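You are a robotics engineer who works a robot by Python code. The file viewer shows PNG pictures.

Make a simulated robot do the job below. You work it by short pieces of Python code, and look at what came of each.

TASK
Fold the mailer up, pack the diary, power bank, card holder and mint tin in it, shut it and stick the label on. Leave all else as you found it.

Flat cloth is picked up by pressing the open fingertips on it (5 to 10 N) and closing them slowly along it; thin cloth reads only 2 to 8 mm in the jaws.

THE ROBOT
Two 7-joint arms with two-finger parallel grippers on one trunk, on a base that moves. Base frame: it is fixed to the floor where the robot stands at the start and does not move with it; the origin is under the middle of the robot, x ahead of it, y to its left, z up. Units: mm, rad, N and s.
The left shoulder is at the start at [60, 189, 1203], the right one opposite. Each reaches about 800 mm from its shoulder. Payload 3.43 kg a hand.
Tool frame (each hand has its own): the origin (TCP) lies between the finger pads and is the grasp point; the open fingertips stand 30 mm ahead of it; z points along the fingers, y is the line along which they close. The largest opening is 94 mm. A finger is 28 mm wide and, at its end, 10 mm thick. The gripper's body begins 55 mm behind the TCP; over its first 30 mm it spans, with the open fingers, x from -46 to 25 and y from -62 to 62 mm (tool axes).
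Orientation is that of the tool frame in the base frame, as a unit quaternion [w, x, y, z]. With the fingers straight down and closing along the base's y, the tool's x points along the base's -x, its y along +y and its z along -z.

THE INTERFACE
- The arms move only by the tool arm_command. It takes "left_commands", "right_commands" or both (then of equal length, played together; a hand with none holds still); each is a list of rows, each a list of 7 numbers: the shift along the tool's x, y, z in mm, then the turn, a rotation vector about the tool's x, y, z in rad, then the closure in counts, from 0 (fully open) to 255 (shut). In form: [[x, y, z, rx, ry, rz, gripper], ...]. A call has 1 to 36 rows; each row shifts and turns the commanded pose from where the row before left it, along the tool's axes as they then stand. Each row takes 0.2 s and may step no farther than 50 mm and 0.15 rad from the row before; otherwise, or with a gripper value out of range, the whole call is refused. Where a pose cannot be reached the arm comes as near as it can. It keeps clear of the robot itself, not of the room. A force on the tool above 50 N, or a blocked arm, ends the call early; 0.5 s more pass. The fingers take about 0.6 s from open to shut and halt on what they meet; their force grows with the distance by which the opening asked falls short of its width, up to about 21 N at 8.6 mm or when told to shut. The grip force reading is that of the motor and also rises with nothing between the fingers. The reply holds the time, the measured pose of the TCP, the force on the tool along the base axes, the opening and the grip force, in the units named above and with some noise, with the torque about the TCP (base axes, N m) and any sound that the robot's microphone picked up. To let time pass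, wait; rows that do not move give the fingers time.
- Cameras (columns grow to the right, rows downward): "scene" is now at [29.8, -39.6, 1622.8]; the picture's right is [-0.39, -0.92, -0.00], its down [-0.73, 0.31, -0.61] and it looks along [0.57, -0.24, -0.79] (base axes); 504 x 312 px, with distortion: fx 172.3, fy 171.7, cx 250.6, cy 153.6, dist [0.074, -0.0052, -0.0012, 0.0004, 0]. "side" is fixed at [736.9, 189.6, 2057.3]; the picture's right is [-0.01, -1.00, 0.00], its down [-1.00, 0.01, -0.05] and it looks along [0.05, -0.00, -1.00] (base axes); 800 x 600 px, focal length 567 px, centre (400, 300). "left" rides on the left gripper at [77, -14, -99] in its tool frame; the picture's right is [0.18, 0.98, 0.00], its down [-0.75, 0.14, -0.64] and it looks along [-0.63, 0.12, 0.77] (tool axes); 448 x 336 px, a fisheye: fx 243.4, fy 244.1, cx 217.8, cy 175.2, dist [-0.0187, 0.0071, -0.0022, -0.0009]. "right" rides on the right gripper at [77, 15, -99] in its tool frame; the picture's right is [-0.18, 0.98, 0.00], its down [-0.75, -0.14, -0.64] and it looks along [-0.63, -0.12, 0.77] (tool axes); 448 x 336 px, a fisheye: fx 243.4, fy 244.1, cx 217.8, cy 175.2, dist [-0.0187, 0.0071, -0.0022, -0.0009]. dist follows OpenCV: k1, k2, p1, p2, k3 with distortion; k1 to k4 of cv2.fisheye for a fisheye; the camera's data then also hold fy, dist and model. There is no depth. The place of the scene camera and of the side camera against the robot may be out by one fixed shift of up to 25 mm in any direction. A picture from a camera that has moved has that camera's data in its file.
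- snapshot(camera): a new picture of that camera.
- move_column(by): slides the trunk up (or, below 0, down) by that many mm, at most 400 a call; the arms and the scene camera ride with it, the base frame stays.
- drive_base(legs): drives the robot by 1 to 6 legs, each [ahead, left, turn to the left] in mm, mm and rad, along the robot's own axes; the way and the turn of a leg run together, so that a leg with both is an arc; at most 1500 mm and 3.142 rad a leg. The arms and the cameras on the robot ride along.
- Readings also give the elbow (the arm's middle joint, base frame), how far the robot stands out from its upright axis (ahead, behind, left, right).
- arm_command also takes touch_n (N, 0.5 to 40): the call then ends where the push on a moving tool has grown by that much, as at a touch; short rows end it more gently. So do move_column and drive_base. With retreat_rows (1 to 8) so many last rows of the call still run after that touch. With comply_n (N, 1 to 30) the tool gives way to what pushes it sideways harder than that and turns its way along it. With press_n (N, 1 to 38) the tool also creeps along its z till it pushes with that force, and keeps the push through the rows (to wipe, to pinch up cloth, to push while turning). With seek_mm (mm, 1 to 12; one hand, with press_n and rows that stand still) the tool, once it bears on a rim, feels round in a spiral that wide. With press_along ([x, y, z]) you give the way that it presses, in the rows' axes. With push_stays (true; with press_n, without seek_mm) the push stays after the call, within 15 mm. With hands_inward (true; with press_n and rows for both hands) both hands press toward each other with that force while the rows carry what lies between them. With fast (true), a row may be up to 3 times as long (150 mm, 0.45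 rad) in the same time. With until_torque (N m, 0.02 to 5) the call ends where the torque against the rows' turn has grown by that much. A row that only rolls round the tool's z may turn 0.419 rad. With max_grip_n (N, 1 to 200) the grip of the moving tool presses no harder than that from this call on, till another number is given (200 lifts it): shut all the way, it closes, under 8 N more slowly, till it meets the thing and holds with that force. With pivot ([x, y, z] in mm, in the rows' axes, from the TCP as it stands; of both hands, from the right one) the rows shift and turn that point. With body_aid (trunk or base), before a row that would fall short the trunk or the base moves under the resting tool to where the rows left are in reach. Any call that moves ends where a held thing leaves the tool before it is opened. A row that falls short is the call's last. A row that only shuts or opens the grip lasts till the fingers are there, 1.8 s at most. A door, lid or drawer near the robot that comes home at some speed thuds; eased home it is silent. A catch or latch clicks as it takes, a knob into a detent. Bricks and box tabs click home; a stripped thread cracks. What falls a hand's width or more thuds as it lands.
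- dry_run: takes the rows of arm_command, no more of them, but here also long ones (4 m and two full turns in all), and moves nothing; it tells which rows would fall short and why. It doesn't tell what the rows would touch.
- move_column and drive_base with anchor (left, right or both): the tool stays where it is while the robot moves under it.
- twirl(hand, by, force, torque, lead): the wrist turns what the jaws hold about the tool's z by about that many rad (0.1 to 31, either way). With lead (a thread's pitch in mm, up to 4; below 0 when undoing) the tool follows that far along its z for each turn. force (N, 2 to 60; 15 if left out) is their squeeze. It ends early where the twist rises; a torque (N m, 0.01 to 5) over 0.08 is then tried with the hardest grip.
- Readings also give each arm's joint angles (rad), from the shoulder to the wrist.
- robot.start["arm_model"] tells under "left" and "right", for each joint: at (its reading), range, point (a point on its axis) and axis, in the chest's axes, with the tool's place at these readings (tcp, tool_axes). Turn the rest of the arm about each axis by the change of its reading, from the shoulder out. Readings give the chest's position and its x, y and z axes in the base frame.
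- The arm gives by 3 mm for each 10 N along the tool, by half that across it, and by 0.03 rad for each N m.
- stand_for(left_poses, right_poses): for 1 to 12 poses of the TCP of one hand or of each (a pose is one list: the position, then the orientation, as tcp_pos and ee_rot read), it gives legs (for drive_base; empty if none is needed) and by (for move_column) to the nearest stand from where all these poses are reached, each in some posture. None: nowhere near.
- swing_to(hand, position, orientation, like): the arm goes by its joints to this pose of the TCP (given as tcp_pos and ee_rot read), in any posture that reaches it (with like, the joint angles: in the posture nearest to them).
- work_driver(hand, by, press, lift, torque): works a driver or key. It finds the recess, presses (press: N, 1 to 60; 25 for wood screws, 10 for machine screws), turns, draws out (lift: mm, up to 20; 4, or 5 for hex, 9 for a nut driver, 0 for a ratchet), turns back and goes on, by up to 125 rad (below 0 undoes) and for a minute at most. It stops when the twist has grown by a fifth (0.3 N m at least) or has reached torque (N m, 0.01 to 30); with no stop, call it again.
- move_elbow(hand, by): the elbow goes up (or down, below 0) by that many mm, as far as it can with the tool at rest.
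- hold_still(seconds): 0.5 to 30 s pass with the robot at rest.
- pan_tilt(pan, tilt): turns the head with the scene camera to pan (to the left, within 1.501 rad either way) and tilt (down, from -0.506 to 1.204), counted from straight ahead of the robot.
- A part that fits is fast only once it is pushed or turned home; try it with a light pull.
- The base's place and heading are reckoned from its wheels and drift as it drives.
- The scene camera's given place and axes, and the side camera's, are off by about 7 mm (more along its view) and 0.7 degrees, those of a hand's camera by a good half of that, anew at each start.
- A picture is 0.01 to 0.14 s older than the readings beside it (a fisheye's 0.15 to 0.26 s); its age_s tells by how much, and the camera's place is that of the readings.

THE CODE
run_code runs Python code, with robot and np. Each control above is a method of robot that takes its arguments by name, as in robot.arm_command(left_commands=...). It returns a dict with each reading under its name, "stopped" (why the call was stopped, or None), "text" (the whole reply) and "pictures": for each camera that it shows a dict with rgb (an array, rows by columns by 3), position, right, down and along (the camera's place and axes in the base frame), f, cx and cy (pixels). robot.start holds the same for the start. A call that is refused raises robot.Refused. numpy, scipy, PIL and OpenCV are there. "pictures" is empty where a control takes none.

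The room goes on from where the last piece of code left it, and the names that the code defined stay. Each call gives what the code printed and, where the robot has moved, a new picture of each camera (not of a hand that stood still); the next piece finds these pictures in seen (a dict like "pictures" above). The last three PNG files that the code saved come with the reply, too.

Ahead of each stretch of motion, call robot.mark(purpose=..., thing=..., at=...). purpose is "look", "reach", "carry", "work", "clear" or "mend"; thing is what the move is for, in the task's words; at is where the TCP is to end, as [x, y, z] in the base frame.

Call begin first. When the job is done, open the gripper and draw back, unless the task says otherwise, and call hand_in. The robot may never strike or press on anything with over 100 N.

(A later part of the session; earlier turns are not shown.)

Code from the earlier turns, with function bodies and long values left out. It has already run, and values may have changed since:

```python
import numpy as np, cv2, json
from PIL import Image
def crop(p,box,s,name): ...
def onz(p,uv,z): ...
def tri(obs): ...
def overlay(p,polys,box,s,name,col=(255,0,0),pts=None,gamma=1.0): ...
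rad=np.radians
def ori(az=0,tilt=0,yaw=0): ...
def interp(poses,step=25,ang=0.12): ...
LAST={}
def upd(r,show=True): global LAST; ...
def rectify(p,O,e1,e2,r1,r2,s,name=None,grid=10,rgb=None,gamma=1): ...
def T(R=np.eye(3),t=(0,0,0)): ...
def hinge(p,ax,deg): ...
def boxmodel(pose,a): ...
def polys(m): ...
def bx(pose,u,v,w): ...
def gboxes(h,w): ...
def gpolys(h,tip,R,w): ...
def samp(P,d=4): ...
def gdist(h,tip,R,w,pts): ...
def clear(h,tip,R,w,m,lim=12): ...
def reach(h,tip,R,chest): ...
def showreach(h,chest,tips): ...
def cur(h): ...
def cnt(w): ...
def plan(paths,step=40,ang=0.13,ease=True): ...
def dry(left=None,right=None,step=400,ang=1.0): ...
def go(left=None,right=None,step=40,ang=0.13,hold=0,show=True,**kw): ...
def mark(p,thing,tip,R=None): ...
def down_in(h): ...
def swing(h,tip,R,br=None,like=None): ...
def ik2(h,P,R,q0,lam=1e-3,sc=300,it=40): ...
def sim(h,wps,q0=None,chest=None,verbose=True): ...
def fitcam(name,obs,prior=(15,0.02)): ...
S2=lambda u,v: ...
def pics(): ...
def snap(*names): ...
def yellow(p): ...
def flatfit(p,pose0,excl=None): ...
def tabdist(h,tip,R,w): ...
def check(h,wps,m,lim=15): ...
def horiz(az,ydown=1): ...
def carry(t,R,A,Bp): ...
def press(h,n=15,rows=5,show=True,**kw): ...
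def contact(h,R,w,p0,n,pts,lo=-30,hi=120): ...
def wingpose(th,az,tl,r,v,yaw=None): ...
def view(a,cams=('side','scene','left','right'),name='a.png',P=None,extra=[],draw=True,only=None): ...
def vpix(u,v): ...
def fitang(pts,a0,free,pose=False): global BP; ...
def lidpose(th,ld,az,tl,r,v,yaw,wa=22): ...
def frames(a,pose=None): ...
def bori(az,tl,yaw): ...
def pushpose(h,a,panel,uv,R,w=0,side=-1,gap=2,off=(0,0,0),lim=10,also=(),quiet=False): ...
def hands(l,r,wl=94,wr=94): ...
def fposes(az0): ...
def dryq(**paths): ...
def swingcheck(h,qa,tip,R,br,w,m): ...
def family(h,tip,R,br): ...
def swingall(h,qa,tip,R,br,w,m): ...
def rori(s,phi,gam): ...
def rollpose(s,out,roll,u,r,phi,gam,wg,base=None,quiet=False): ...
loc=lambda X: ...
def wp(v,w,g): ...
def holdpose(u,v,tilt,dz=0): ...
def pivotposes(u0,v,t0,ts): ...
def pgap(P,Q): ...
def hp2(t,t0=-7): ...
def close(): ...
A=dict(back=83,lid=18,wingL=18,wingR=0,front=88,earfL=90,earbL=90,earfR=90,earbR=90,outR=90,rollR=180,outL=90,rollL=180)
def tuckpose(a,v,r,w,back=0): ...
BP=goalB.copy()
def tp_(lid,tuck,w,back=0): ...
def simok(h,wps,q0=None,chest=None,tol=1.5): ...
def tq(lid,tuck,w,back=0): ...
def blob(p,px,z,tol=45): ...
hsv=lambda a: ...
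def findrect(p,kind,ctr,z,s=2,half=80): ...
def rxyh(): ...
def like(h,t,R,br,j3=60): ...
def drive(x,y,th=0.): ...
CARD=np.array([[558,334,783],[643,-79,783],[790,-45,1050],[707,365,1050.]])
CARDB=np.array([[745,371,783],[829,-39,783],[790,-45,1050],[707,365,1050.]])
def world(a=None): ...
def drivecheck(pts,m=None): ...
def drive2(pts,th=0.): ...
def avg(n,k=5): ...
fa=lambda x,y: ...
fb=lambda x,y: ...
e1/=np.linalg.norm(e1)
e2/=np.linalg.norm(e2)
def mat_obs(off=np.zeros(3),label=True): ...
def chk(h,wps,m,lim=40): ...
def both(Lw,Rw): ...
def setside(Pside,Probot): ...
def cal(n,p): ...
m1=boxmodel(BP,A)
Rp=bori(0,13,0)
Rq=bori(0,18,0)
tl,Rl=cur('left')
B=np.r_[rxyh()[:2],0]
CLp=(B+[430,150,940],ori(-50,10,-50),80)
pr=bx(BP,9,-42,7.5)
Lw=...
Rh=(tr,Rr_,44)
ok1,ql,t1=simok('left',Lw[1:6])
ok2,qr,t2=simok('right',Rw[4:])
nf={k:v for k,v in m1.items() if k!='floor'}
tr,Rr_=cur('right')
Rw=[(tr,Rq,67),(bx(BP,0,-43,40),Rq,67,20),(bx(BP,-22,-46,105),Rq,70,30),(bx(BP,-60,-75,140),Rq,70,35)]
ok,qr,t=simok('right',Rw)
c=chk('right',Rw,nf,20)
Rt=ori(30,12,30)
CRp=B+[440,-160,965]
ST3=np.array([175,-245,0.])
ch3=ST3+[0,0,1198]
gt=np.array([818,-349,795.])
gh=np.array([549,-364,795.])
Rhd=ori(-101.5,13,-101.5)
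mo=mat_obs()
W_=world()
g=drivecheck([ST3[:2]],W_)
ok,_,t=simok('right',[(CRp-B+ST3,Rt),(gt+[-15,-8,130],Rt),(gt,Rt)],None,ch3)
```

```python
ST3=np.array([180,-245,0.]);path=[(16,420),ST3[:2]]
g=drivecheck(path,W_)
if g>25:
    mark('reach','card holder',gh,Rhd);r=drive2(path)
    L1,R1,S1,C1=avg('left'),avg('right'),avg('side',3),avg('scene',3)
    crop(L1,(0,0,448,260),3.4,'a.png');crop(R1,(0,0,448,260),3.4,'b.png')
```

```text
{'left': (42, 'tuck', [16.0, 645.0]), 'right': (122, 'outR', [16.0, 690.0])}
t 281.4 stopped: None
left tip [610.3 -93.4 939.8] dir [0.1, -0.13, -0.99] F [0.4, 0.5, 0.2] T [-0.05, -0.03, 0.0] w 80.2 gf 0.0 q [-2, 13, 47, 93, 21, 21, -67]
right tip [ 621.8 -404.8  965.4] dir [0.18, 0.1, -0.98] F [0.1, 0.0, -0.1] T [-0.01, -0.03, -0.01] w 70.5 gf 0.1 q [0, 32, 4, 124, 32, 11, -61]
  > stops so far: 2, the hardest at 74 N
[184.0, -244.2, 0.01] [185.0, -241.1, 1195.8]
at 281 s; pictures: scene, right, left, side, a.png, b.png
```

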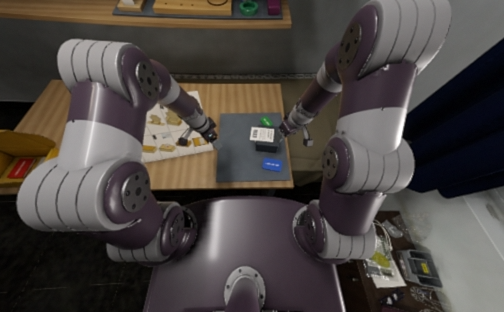

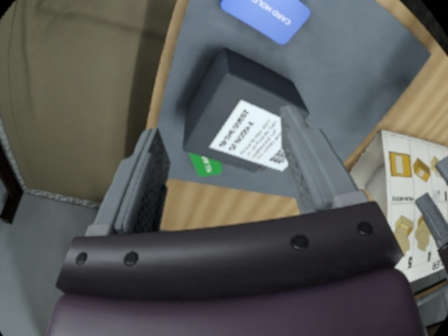

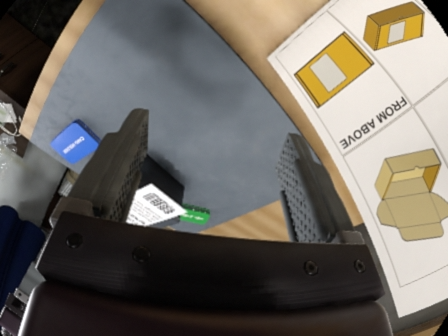

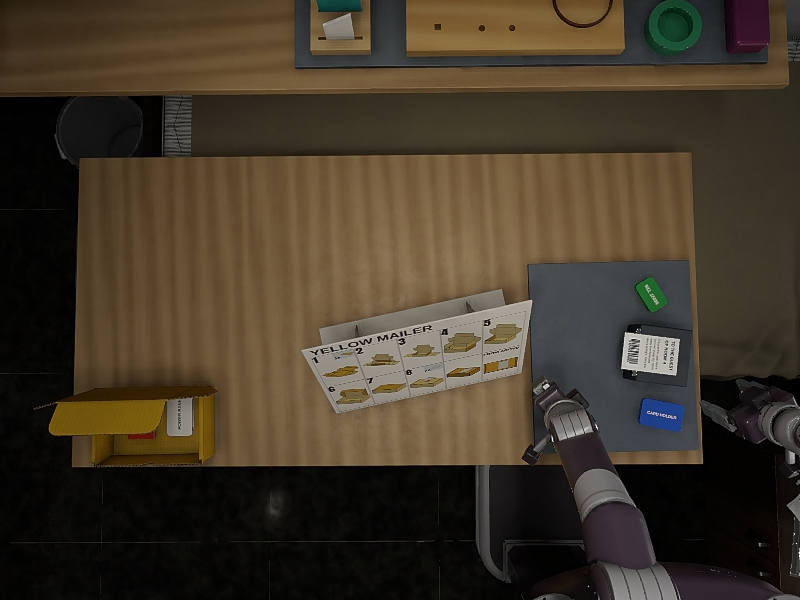

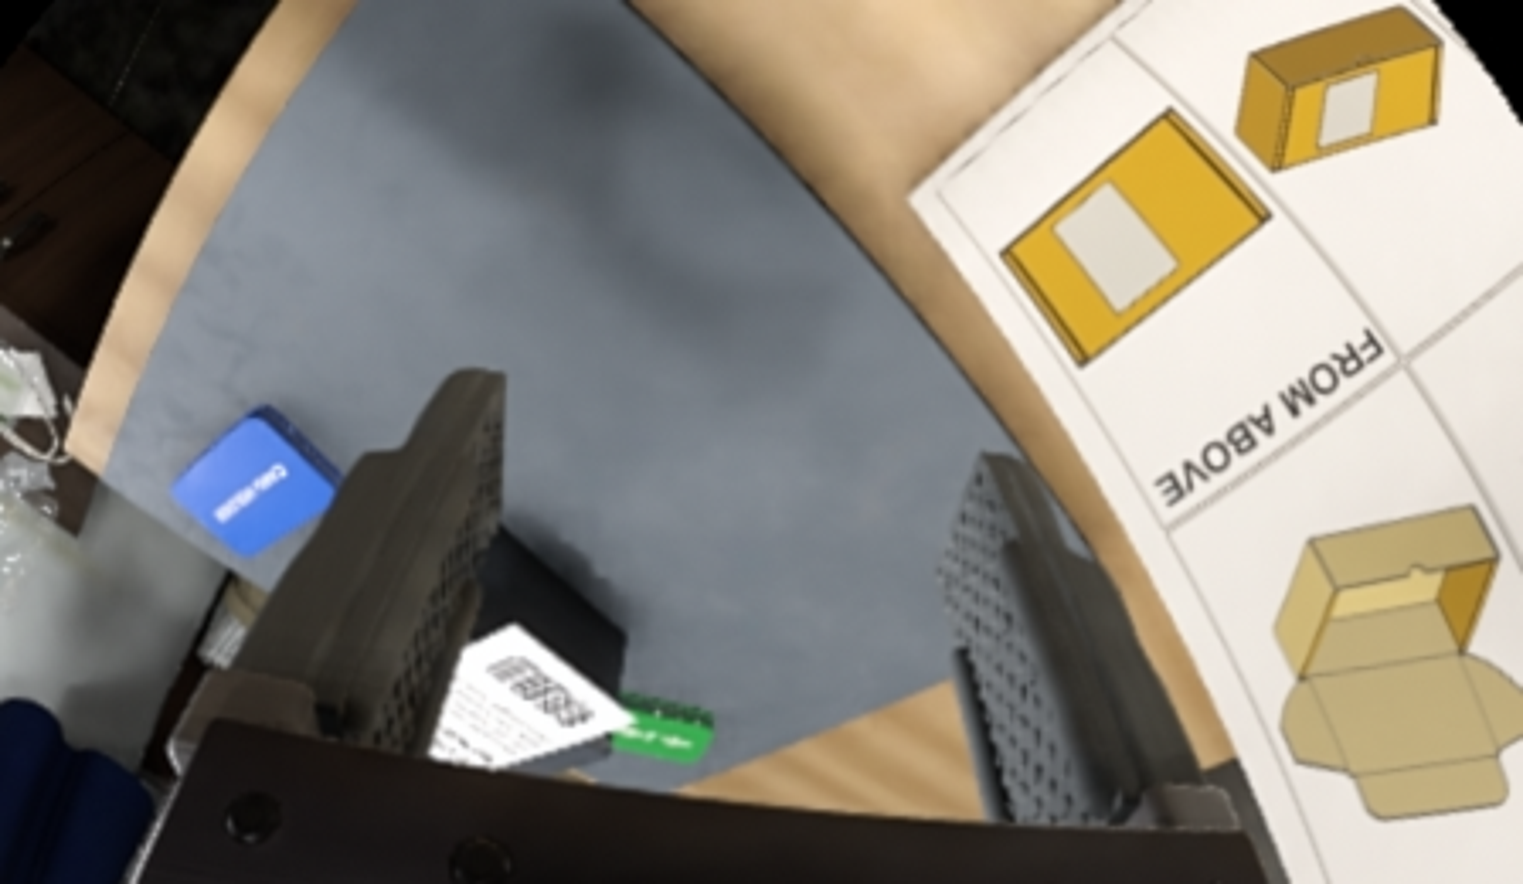

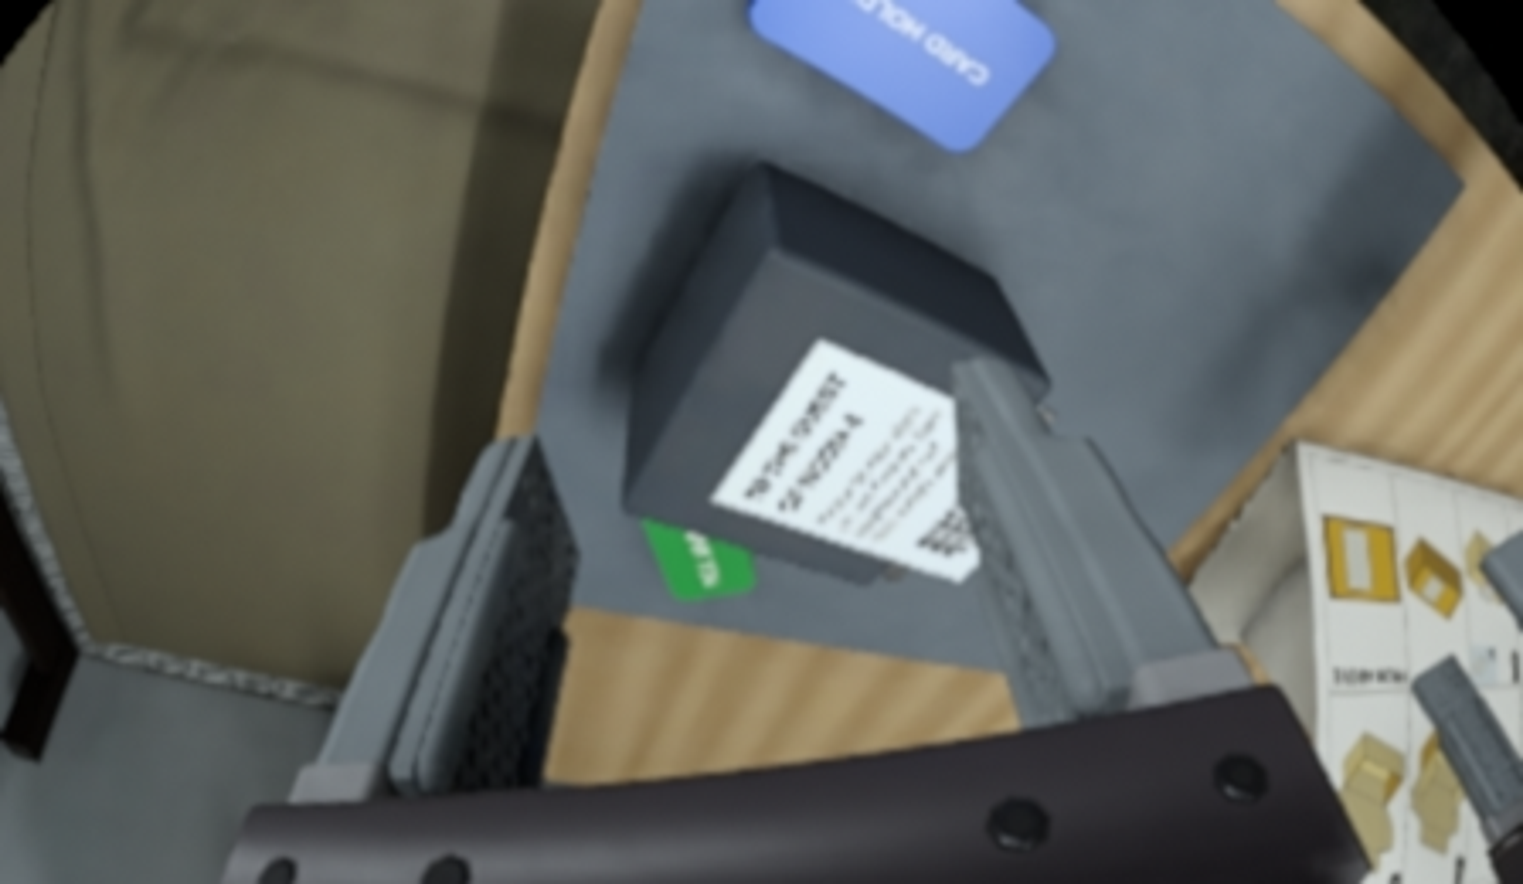

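```python
f3=lambda x,y:[((x+.5)/3.4-.5,(y+.5)/3.4-.5)]
for n,k,c in(('holder','blue',(550,-355)),('tin','green',(815,-340))):
    for cn,p in(('L',L1),('R',R1),('scene',C1),('side',S1)):
        try: print(n,cn,findrect(p,k,c,806))
        except Exception as e: print(n,cn,'-')
print('label far-left',tri([(L1,f3(636,719)),(R1,f3(962,583))]))
print('label near-left L',[onz(L1,f3(513,623),z)[0].round() for z in(858,862)])
for z in(858,862): print(z,'disp',[onz(R1,f3(*q),z)[0].round().tolist() for q in((775,248),(622,508),(868,587),(1050,385))],'label',[onz(R1,f3(*q),z)[0].round().tolist() for q in((821,338),(710,499),(962,583))])
print('bottom',onz(R1,f3(762,162),787),onz(R1,f3(995,277),787),onz(L1,f3(627,635),787),'card',onz(L1,f3(908,202),782),onz(R1,f3(1296,442),782))
ims=[rectify(p,[0,0,806],[0,-1,0],[-1,0,0],(230,450),(-880,-490),2.2,None,grid=10,gamma=.8) for p in(S1,R1,L1)];Image.fromarray(np.hstack(ims)).save('a.png')
O=CARD[1]+[2,25,0];im=rectify(L1,O,e1,e2,(-190,10),(-140,0),7,'b.png',grid=0)
```

```text
holder L (array([ 558.3, -360.3]), 94.8, 61.0, 79.9)
holder R (array([ 556.4, -364.8]), 93.4, 60.4, 79.4)
holder scene (array([ 556.8, -364.8]), 94.2, 63.9, 78.7)
holder side (array([ 550.3, -363.9]), 93.6, 59.3, 78.4)
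tin L (array([ 825.7, -334.8]), 63.9, 58.2, -58.0)
tin R (array([ 821.2, -344.2]), 69.2, 49.4, 31.1)
tin scene (array([ 817.6, -345.6]), 78.8, 55.4, 29.7)
tin side (array([ 812.9, -349.5]), 71.6, 47.8, 30.7)
label far-left (array([ 737.1, -259.6,  868. ]), [0.5, 0.5])
label near-left L [array([ 669., -263.,  858.]), array([ 666., -259.,  862.])]
858 disp [[628.0, -387.0, 858.0], [747.0, -401.0, 858.0], [762.0, -290.0, 858.0], [641.0, -278.0, 858.0]] label [[653.0, -361.0, 858.0], [733.0, -371.0, 858.0], [747.0, -251.0, 858.0]]
862 disp [[626.0, -388.0, 862.0], [743.0, -402.0, 862.0], [757.0, -293.0, 862.0], [639.0, -281.0, 862.0]] label [[651.0, -363.0, 862.0], [729.0, -373.0, 862.0], [742.0, -255.0, 862.0]]
bottom [[ 627.7 -386.2  787. ]] [[ 639.  -279.3  787. ]] [[ 761.6 -304.   787. ]] card [[650.1 -60.1 782. ]] [[648.3 -52.  782. ]]
at 281 s; pictures: a.png, b.png
```

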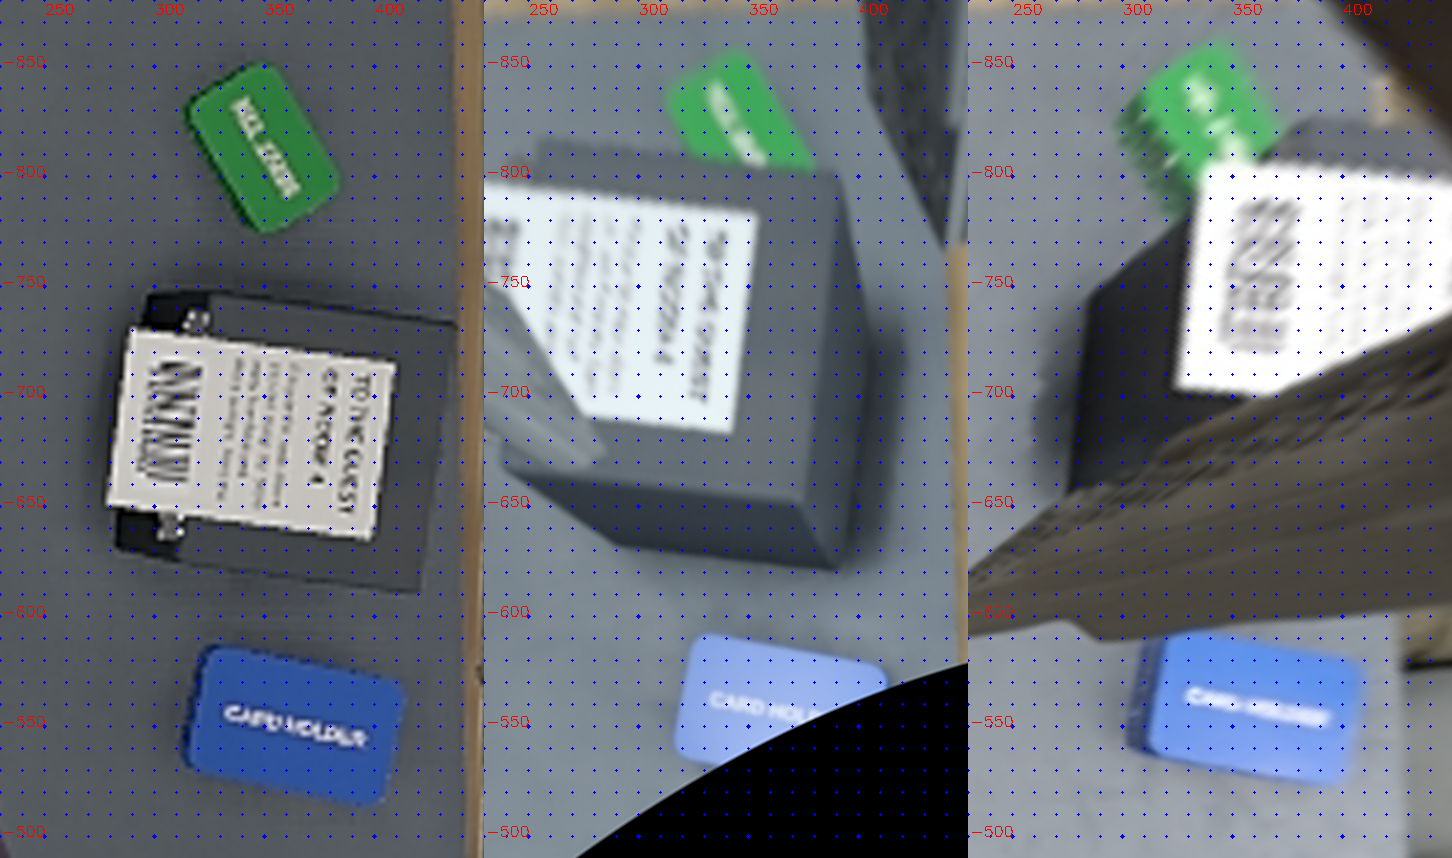

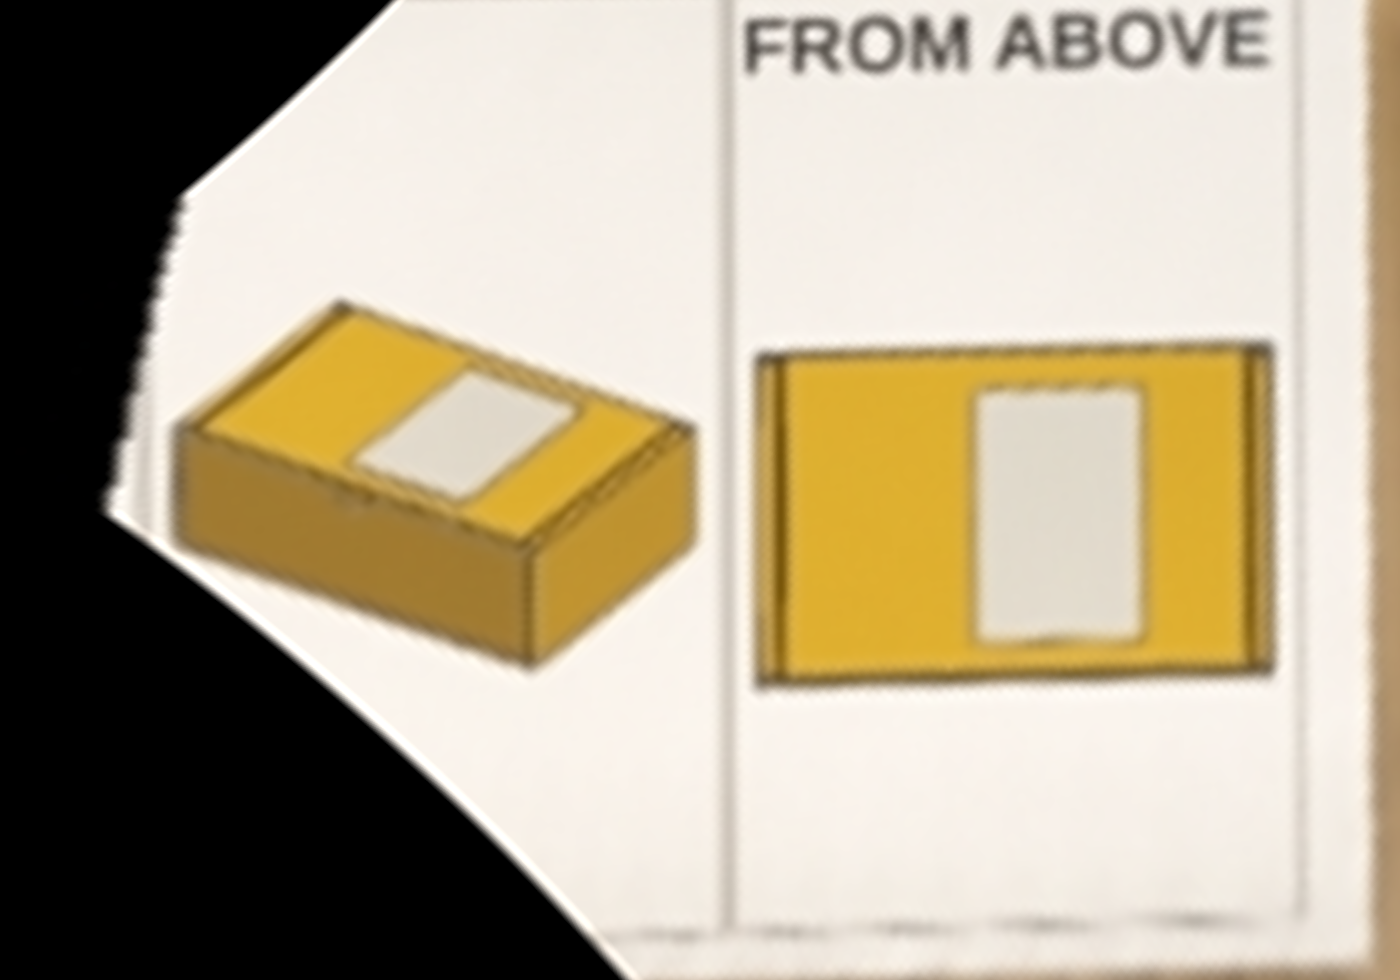

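```python
DISP=np.array([[639,-283],[626,-390],[741,-404],[755,-296.]]);OFF=np.array([6,22,0.])
def mat_obs(off=np.zeros(3),label=True):
    m={'card':CARD+OFF+off,'cardb':CARDB+OFF+off,'disptop':np.c_[DISP,[862]*4]+off}
    for i in range(4): m['disp%d'%i]=np.array([np.r_[DISP[i],785],np.r_[DISP[(i+1)%4],785],np.r_[DISP[(i+1)%4],862],np.r_[DISP[i],862]])+off
    if label: m['label']=np.array([[662,-250,866],[650,-364,864],[727,-374,864],[739,-259,866.]])+off
    return m
mo=mat_obs();Rt=ori(31,11,31);gt=np.array([823,-345,794.5])
Rw=[(np.array([740,-375,945.]),Rt,68,40),(np.array([812,-350,905.]),Rt,68,32),(gt+[-2,-1,45],Rt,68,25),(gt+[0,0,8],Rt,68,16),(gt,Rt,68,6)]
ok,qr,t=simok('right',Rw);print(t);c=chk('right',Rw,mo)
if ok and c>9:
    mark('reach','mint tin',gt,Rt)
    r=go(right=Rw+[(gt,Rt,52),(gt,Rt,34)],hold=3)
    P=snap('right');crop(P['right'],(60,0,400,240),2.5,'a.png')
```

```text
[740, -375, 945] [-4, 54, -6, 95, 11, 27, -37] miss 0 margin 20 minj6 12
   [812, -350, 905] [-6, 72, -11, 70, 8, 39, -31] miss 0 margin 15 minj6 28
   [821, -346, 840] [-6, 84, -10, 60, 8, 38, -30] miss 0 margin 15 minj6 38
   [823, -345, 802] [-6, 90, -11, 53, 8, 38, -30] miss 0 margin 15 minj6 38
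   [823, -345, 794] [-6, 92, -11, 51, 8, 38, -30] miss 0 margin 15 minj6 38

  right {'disptop': (12, 'body', [823, -345, 794]), 'disp2': (12, 'body', [823, -345, 794]), 'disp3': (20, 'body', [823, -345, 794]), 'label': (24, 'body', [823, -345, 794]), 'disp1': (29, 'cam', [823, -345, 794])}
t 286.1 stopped: None
left tip [610.4 -93.9 939.9] dir [0.1, -0.13, -0.99] F [0.0, 0.8, 0.2] T [0.03, 0.0, 0.01] w 80.2 gf 0.0 q [-2, 14, 48, 93, 22, 21, -69]
right tip [ 824.1 -346.   794.1] dir [0.16, 0.09, -0.98] F [0.8, 0.9, 0.7] T [-0.06, 0.01, 0.04] w 44.0 gf 20.6 q [-6, 91, -8, 51, 7, 37, -30]
  > right joints allow a turn about the tool's z of: [3.491, -2.443]
  > stops so far: 2, the hardest at 74 N
at 286 s; pictures: scene, right, side, a.png
```

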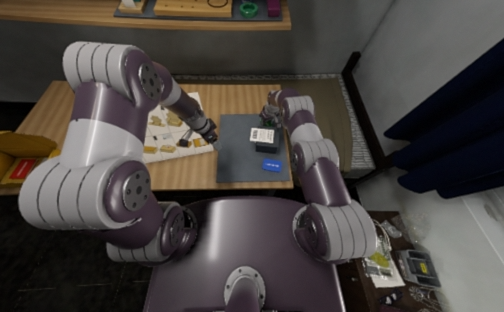

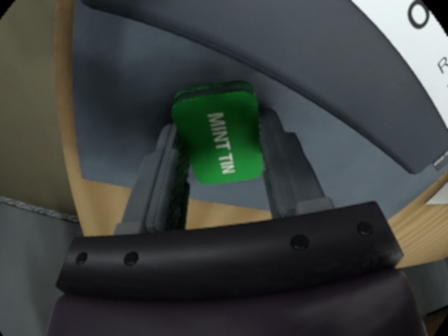

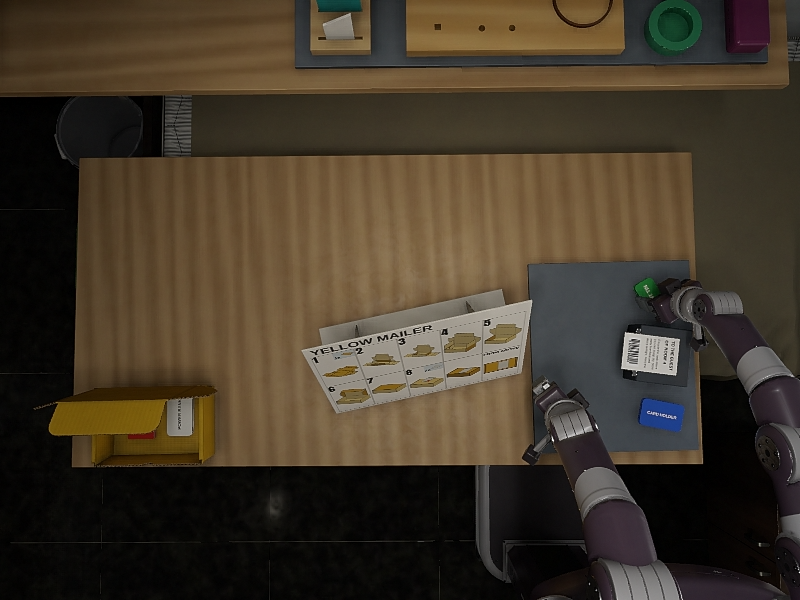

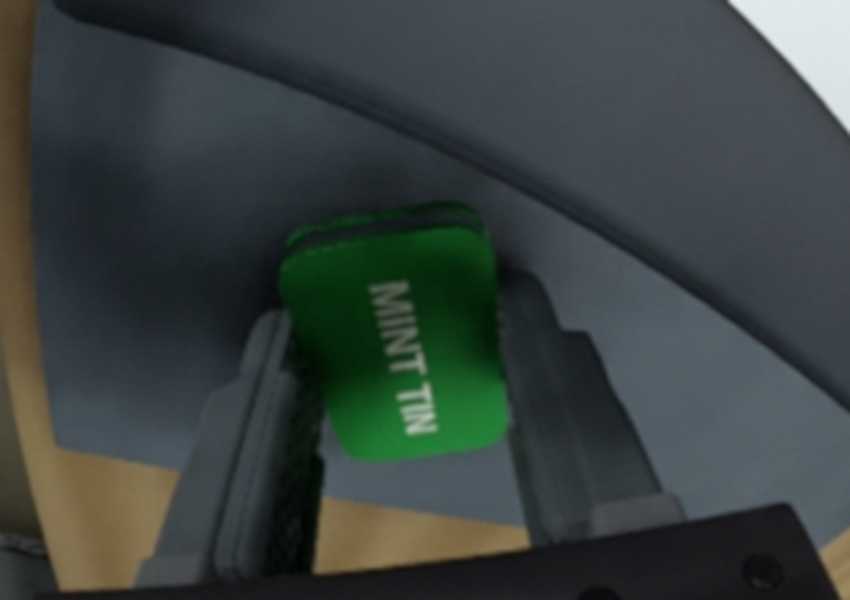

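```python
tl,Rl=cur('left');tr,Rr_=cur('right')
Rhd=ori(-101,13,-101);gh=np.array([556.5,-365,794.5]);Rc=ori(10,11,10)
RC=(np.array([615,-520,950.]),Rc,34)
Rw=[(tr+[0,0,35],Rt,34,15),(np.array([815,-352,910.]),Rt,34,32),(np.array([720,-440,945.]),ori(22,11,22),34,40),RC,RC,RC,RC]
Lw=[(tl,Rl,80),(tl+[-8,-15,0],ori(-58,11,-58),80),(np.array([575,-190,925.]),ori(-80,12,-80),80,40),(np.array([558,-335,890.]),Rhd,78,38),(gh+[1,5,42],Rhd,78,25),(gh+[0,0,8],Rhd,78,16),(gh,Rhd,78,6)]
ok1,qr,t1=simok('right',Rw[:4]);ok2,ql,t2=simok('left',Lw);print(t1,t2);c=min(chk('right',Rw,mo),chk('left',Lw,mo));g=both(Lw,Rw)
if ok1 and ok2 and c>9 and g>30:
    mark('reach','card holder',gh,Rhd)
    r=go(left=Lw+[(gh,Rhd,64),(gh,Rhd,46)],right=Rw+[RC]*2,hold=3)
    P=snap('left','right');i1=overlay(P['left'],[],(60,0,400,260),2.2,None);i2=overlay(P['right'],[],(60,0,400,260),2.2,None);Image.fromarray(np.hstack([i1,i2])).save('a.png')
```

```text
[824, -346, 829] [-7, 86, -8, 54, 7, 38, -30] miss 0 margin 17 minj6 37
   [815, -352, 910] [-6, 72, -8, 67, 7, 39, -30] miss 0 margin 16 minj6 38
   [720, -440, 945] [3, 49, -1, 99, 12, 23, -37] miss 0 margin 18 minj6 23
   [615, -520, 950] [17, 34, 9, 119, 31, 10, -57] miss 0 margin 26 minj6 10
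    [610, -94, 940] [-2, 14, 48, 93, 22, 20, -68] miss 0 margin 32 minj6 20
   [602, -109, 940] [-3, 12, 51, 92, 26, 21, -79] miss 0 margin 30 minj6 20
   [575, -190, 925] [-15, 12, 56, 88, 30, 22, -93] miss 0 margin 29 minj6 21
   [558, -335, 890] [-35, 29, 50, 73, 28, 26, -91] miss 0 margin 29 minj6 22
   [558, -360, 836] [-38, 40, 49, 65, 31, 23, -91] miss 0 margin 30 minj6 23
   [556, -365, 802] [-39, 46, 49, 60, 32, 22, -92] miss 0 margin 32 minj6 22
   [556, -365, 794] [-39, 48, 49, 58, 33, 21, -93] miss 0 margin 34 minj6 21

  right {'disptop': (25, 'body', [824, -346, 806]), 'disp2': (25, 'body', [824, -346, 806]), 'disp3': (35, 'body', [824, -346, 806]), 'label': (36, 'body', [824, -346, 806])}
  left {'disptop': (12, 'body', [556, -365, 794]), 'disp0': (12, 'body', [556, -365, 794]), 'disp1': (19, 'fin+', [556, -365, 802]), 'label': (28, 'body', [556, -365, 794])}
  hands 97
t 292.9 stopped: None
left tip [ 558.1 -366.   794.7] dir [-0.04, -0.22, -0.97] F [0.4, -0.6, 1.7] T [-0.02, -0.06, 0.05] w 58.1 gf 20.9 q [-39, 48, 50, 58, 32, 22, -92]
right tip [ 615.3 -519.9  949.9] dir [0.18, 0.04, -0.98] F [-0.1, 0.8, -0.2] T [-0.01, -0.01, 0.03] w 44.0 gf 20.9 q [17, 32, 13, 117, 30, 10, -55]
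  > left joints allow a turn about the tool's z of: [1.571, -4.887]
  > right joints allow a turn about the tool's z of: [4.014, -2.269]
  > stops so far: 2, the hardest at 74 N
at 293 s; pictures: scene, right, left, side, a.png
```

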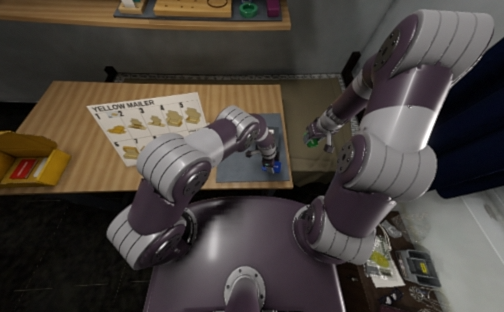

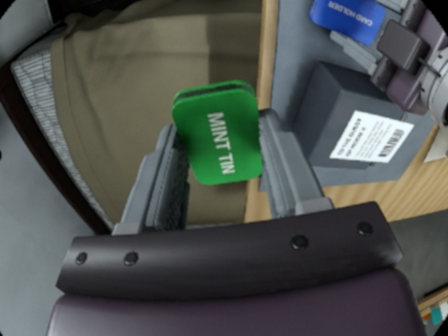

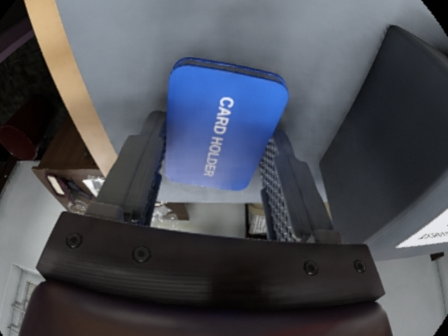

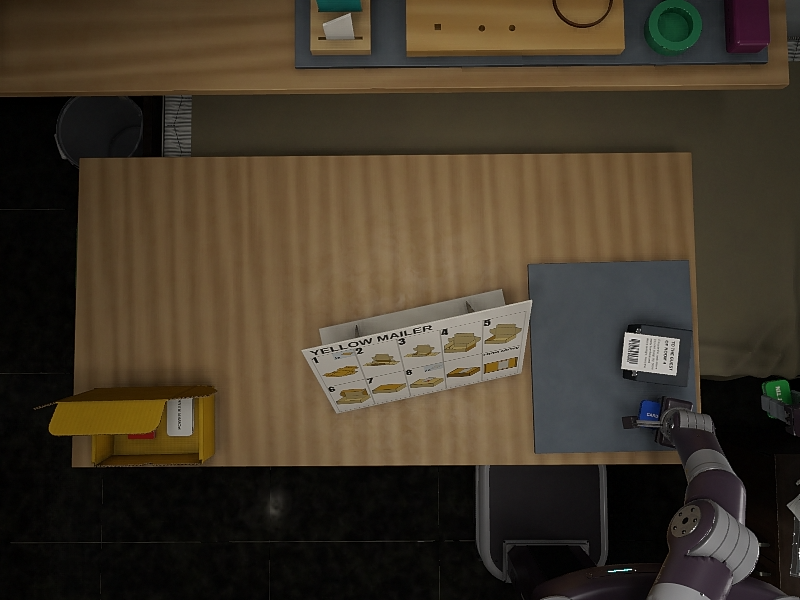

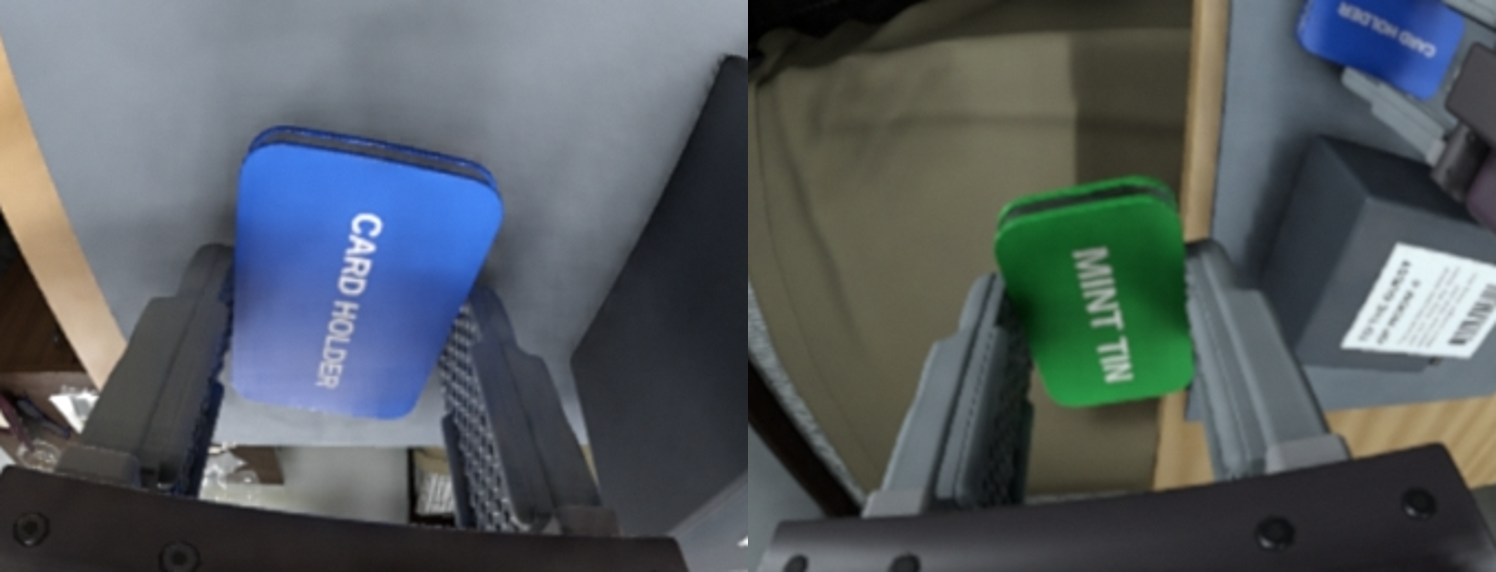

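```python
def wingpose(s,a,w,beta=50,ar=(65,22),back=0):
    F,mm=frames(a);Q,t=F['wingL' if s>0 else 'wingR'];e=Q[:,0];o=s*Q[:,1];b=rad(beta)
    z=-(e*np.cos(b)+o*np.sin(b));x=o*np.cos(b)-e*np.sin(b);R=np.c_[x,np.cross(z,x),z]
    return (Q@[146.5+ar[0],s*(104+ar[1]),-1]+t-back*z,R,w)
def ang(theta,wl,wr,tuck=56,back=85): return dict(A,back=back,lid=180-theta-back,wingL=wl,wingR=wr,tuck=tuck)
seq=[(87,14,0),(87,35,30),(87,60,60),(86,93,93),(72,93,93),(60,93,93)]
for x0 in(40,90):
    ch=np.array([x0,BP[1],1200.]);print('=== x0',x0)
    sv=LAST['chest position'];LAST['chest position']=ch
    for s,h in((1,'left'),(-1,'right')):
        W=[wingpose(s,ang(*k),7) for k in seq];pre=wingpose(s,ang(*seq[0]),40,back=60)
        Fm=family(h,pre[0],pre[1],'out');print(h,len(Fm),np.degrees(Fm[len(Fm)*3//4]).round());print(simok(h,W,Fm[len(Fm)*3//4],ch)[2])
    LAST['chest position']=sv
for k in seq:
    a=ang(*k);mm=boxmodel(BP,a);l,r_=wingpose(1,a,7),wingpose(-1,a,7);print(k,loc(l[0]),clear('left',*l,mm,25),clear('right',*r_,mm,25),hands(l,r_,7,7))
```

```text
=== x0 40
left 13 [  19.   44.   41.   54. -119.  -62.   43.]
   [613, 858, 919] [13, 51, 41, 50, -114, -58, 42] miss 0 margin 46 minj6 58
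   [605, 855, 919] [11, 35, 58, 61, -88, -45, 32] miss 0 margin 37 minj6 45
   [599, 849, 919] [2, 18, 77, 63, -44, -35, 17] miss 0 margin 18 minj6 35
   [594, 837, 918] [-18, 15, 84, 61, 31, -35, -13] miss 0 margin 8 minj6 32
   [580, 836, 910] [-20, 21, 93, 54, 26, -57, -5] miss 0 margin 2 minj6 38
   [569, 836, 900] [-22, 34, 95, 44, 26, -73, -2] miss 0 margin 0 minj6 60

right 9 [  18.   63.   26.   37. -131.  -78.   49.]
   [621, 607, 920] [13, 66, 28, 36, -128, -72, 48] miss 0 margin 33 minj6 72
   [610, 609, 919] [13, 40, 53, 57, -97, -48, 37] miss 0 margin 36 minj6 48
   [601, 617, 919] [3, 20, 77, 62, -48, -36, 19] miss 0 margin 18 minj6 36
   [597, 629, 918] [-17, 14, 85, 59, 27, -34, -12] miss 0 margin 7 minj6 31
   [582, 629, 910] [-19, 20, 94, 53, 23, -56, -5] miss 0 margin 1 minj6 37
   [572, 629, 900] [-21, 34, 95, 44, 23, -73, -1] miss 0 margin 0 minj6 59

=== x0 90
left 15 [  21.   38.   41.   71. -115.  -59.   32.]
   [613, 858, 919] [15, 44, 42, 67, -109, -55, 30] miss 0 margin 50 minj6 55
   [605, 855, 919] [13, 30, 56, 77, -79, -46, 18] miss 0 margin 39 minj6 46
   [599, 849, 919] [3, 17, 71, 82, -36, -44, 5] miss 0 margin 24 minj6 44
   [594, 837, 918] [-21, 15, 75, 82, 27, -47, -4] miss 0 margin 19 minj6 45
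   [580, 836, 910] [-25, 23, 84, 74, 28, -69, 1] miss 0 margin 11 minj6 50
   [569, 836, 900] [-27, 36, 88, 62, 30, -85, 4] miss 0 margin 7 minj6 72

right 12 [  19.   51.   31.   56. -129.  -71.   38.]
   [621, 607, 920] [14, 55, 33, 55, -125, -66, 37] miss 0 margin 35 minj6 66
   [610, 609, 919] [14, 34, 52, 73, -90, -48, 23] miss 0 margin 41 minj6 48
   [601, 617, 919] [4, 17, 72, 80, -39, -44, 7] miss 0 margin 23 minj6 44
   [597, 629, 918] [-19, 14, 77, 80, 25, -46, -4] miss 0 margin 17 minj6 44
   [582, 629, 910] [-23, 22, 86, 73, 25, -68, 1] miss 0 margin 9 minj6 49
   [572, 629, 900] [-25, 34, 90, 61, 27, -84, 4] miss 0 margin 5 minj6 71

(87, 14, 0) [ 73.  125.6 136.4] ['lid/tip- 13', 'wingL/tip- 2'] ['lid/tip+ 13', 'wingR/fin+ 2'] (230.6084226519798, 'tip-')
(87, 35, 30) [ 65.6 122.6 136. ] ['lid/tip- 13', 'wingL/fin- 2'] ['lid/tip+ 13', 'wingR/fin+ 2'] (216.48955912154116, 'tip-')
(87, 60, 60) [ 58.8 115.9 135.7] ['lid/tip- 13', 'wingL/fin- 2'] ['lid/tip+ 13', 'wingR/fin+ 2'] (177.21095643351975, 'body')
(86, 93, 93) [ 54.3 103.8 135. ] ['lid/tip- 12', 'tuck/body 19', 'wingL/tip- 2'] ['lid/tip+ 12', 'tuck/body 19', 'wingR/fin+ 2'] (89.2555702895245, 'body2')
(72, 93, 93) [ 39.7 103.8 126.7] ['lid/tip- 12', 'tuck/body 19', 'wingL/fin- 2'] ['lid/tip+ 12', 'tuck/body 19', 'wingR/tip+ 2'] (89.25557028952426, 'body2')
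(60, 93, 93) [ 29.2 103.8 117. ] ['front/cam 20', 'lid/tip- 12', 'tuck/body 19', 'earfL/cam 24', 'wingL/tip- 2'] ['front/cam 20', 'lid/tip+ 12', 'tuck/body 19', 'earfR/cam 24', 'wingR/fin+ 2'] (89.25557028952461, 'body2')
at 293 s; pictures: none, as the robot has not moved
```

```python
tl,Rl=cur('left');tr,Rr_=cur('right');B=np.r_[rxyh()[:2],0];ST4=np.array([84,738,0.]);ch4=ST4+[0,0,1198]
Lw=[(tl+[0,0,30],Rhd,46,15),(np.array([555,-335,900.]),Rhd,46,32),(np.array([570,-220,925.]),ori(-65,10,-65),46,38),(B+[405,120,925],ori(-20,7,-20),46,38)]
RC2=(B+[415,-200,940],ori(5,6,5),34);Rw=[(tr,Rr_,34),(tr,Rr_,34),(tr*.5+RC2[0]*.5,ori(8,9,8),34),RC2]
ok1,ql,t1=simok('left',Lw);ok2,qr,t2=simok('right',Rw[2:]);print(t1,t2);c=chk('left',Lw,mo);g=both(Lw,Rw)
ok3,_,t=simok('left',[(Lw[-1][0]-B+ST4,Lw[-1][1]),(bx(BP,-16,42,102),Rp),(bx(BP,4,42,28),Rp)],ql,ch4);print(t)
ok4,_,t=simok('right',[(RC2[0]-B+ST4,RC2[1]),(bx(BP,-16,-42,102),Rp),(bx(BP,4,-42,28),Rp)],qr,ch4);print(t)
print(c,g)
```

```text
[558, -366, 825] [-39, 42, 50, 62, 31, 23, -91] miss 0 margin 32 minj6 22
   [555, -335, 900] [-35, 26, 51, 74, 28, 26, -90] miss 0 margin 29 minj6 23
   [570, -220, 925] [-22, 14, 51, 93, 24, 16, -66] miss 0 margin 30 minj6 16
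   [589, -124, 925] [-10, 20, 38, 104, 6, 11, -16] miss 0 margin 32 minj6 11
    [607, -482, 945] [9, 35, 8, 121, 21, 8, -38] miss 0 margin 26 minj6 8
   [599, -444, 940] [2, 38, 3, 124, 5, 9, -12] miss 0 margin 23 minj6 8

  left {'disptop': (29, 'body', [558, -366, 810]), 'disp0': (29, 'body', [558, -366, 810]), 'disp1': (33, 'fin+', [558, -366, 810])}
  hands 97
   [489, 858, 925] [-11, 20, 37, 104, 5, 12, -14] miss 0 margin 38 minj6 12
   [525, 774, 885] [-25, 24, 51, 82, -27, 12, 52] miss 0 margin 39 minj6 9
   [545, 774, 811] [-24, 38, 54, 67, -33, 10, 56] miss 0 margin 41 minj6 10

   [499, 538, 940] [3, 37, 3, 124, 5, 10, -12] miss 0 margin 23 minj6 10
   [526, 690, 885] [-23, 30, 39, 93, -38, 8, 59] miss 0 margin 23 minj6 4
   [546, 690, 811] [-22, 41, 47, 75, -44, 7, 64] miss 0 margin 47 minj6 7

29 96.98303883782131
at 293 s; pictures: none, as the robot has not moved
```

```python
mark('carry','card holder and mint tin',bx(BP,4,42,28),Rp)
r=go(left=Lw,right=Rw)
W_=world();W_['card']=CARD+OFF;W_['cardb']=CARDB+OFF
g=drivecheck([ST4[:2]],W_)
if g>22 and not r['stopped']: r=drive2([ST4[:2]]);P=view(A)
```

```text
t 296.9 stopped: None
left tip [ 588.  -122.5  923.6] dir [0.11, -0.04, -0.99] F [0.1, -0.3, -0.6] T [0.04, 0.0, -0.02] w 58.1 gf 21.1 q [-11, 19, 39, 103, 6, 11, -15]
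right tip [ 598.2 -444.1  940.5] dir [0.11, 0.01, -0.99] F [0.3, 0.6, -0.3] T [0.02, 0.02, -0.02] w 44.0 gf 20.6 q [3, 37, 4, 125, 5, 8, -12]
  > left joints allow a turn about the tool's z of: [2.793, -3.316]
  > right joints allow a turn about the tool's z of: [3.142, -2.793]
  > stops so far: 2, the hardest at 74 N
{'left': (-4, 'tuck', [109.0, 492.0]), 'right': (50, 'tuck', [84.0, 738.0])}
at 297 s; pictures: scene, right, left, side
```

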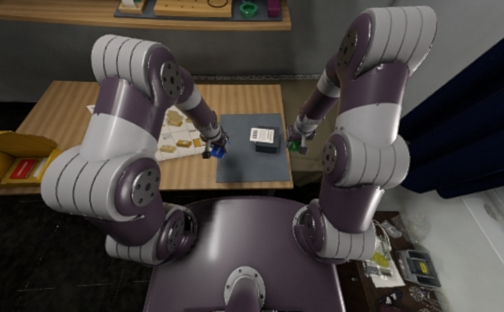

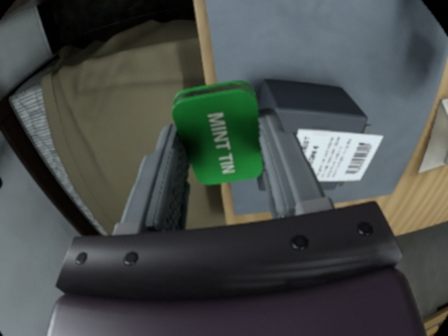

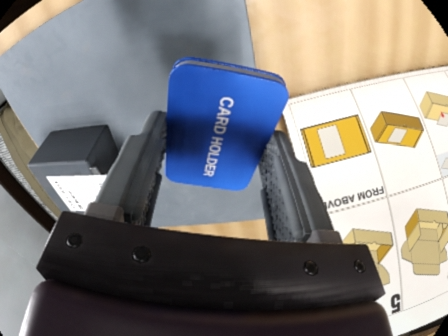

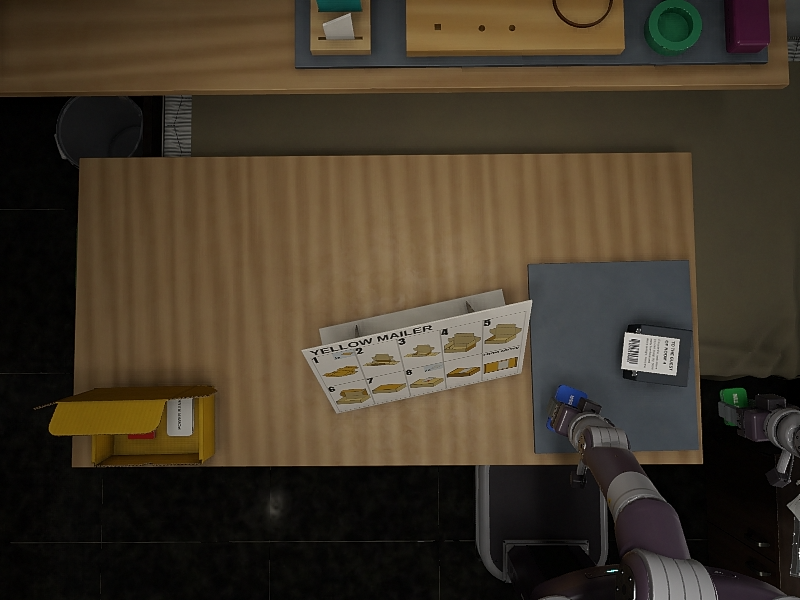

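```python
path=[(60,480),(82,742)]
g=drivecheck(path,W_)
if g>22: r=drive2(path);P=view(A)
```

```text
{'left': (28, 'tuck', [75.0, 655.0]), 'right': (49, 'tuck', [82.0, 742.0])}
t 302.8 stopped: None
left tip [486.4 869.4 924.4] dir [0.11, -0.04, -0.99] F [0.7, 0.1, -1.6] T [0.0, -0.01, -0.03] w 58.1 gf 21.3 q [-11, 19, 39, 103, 6, 11, -16]
right tip [496.9 549.  940. ] dir [0.11, 0.01, -0.99] F [-0.5, 0.3, -0.6] T [-0.02, 0.01, -0.01] w 44.0 gf 20.7 q [3, 37, 4, 125, 5, 8, -12]
  > stops so far: 2, the hardest at 74 N
[81.9, 742.7, 0.016] [82.9, 746.1, 1204.2]
at 303 s; pictures: scene, right, left, side, a.png
```

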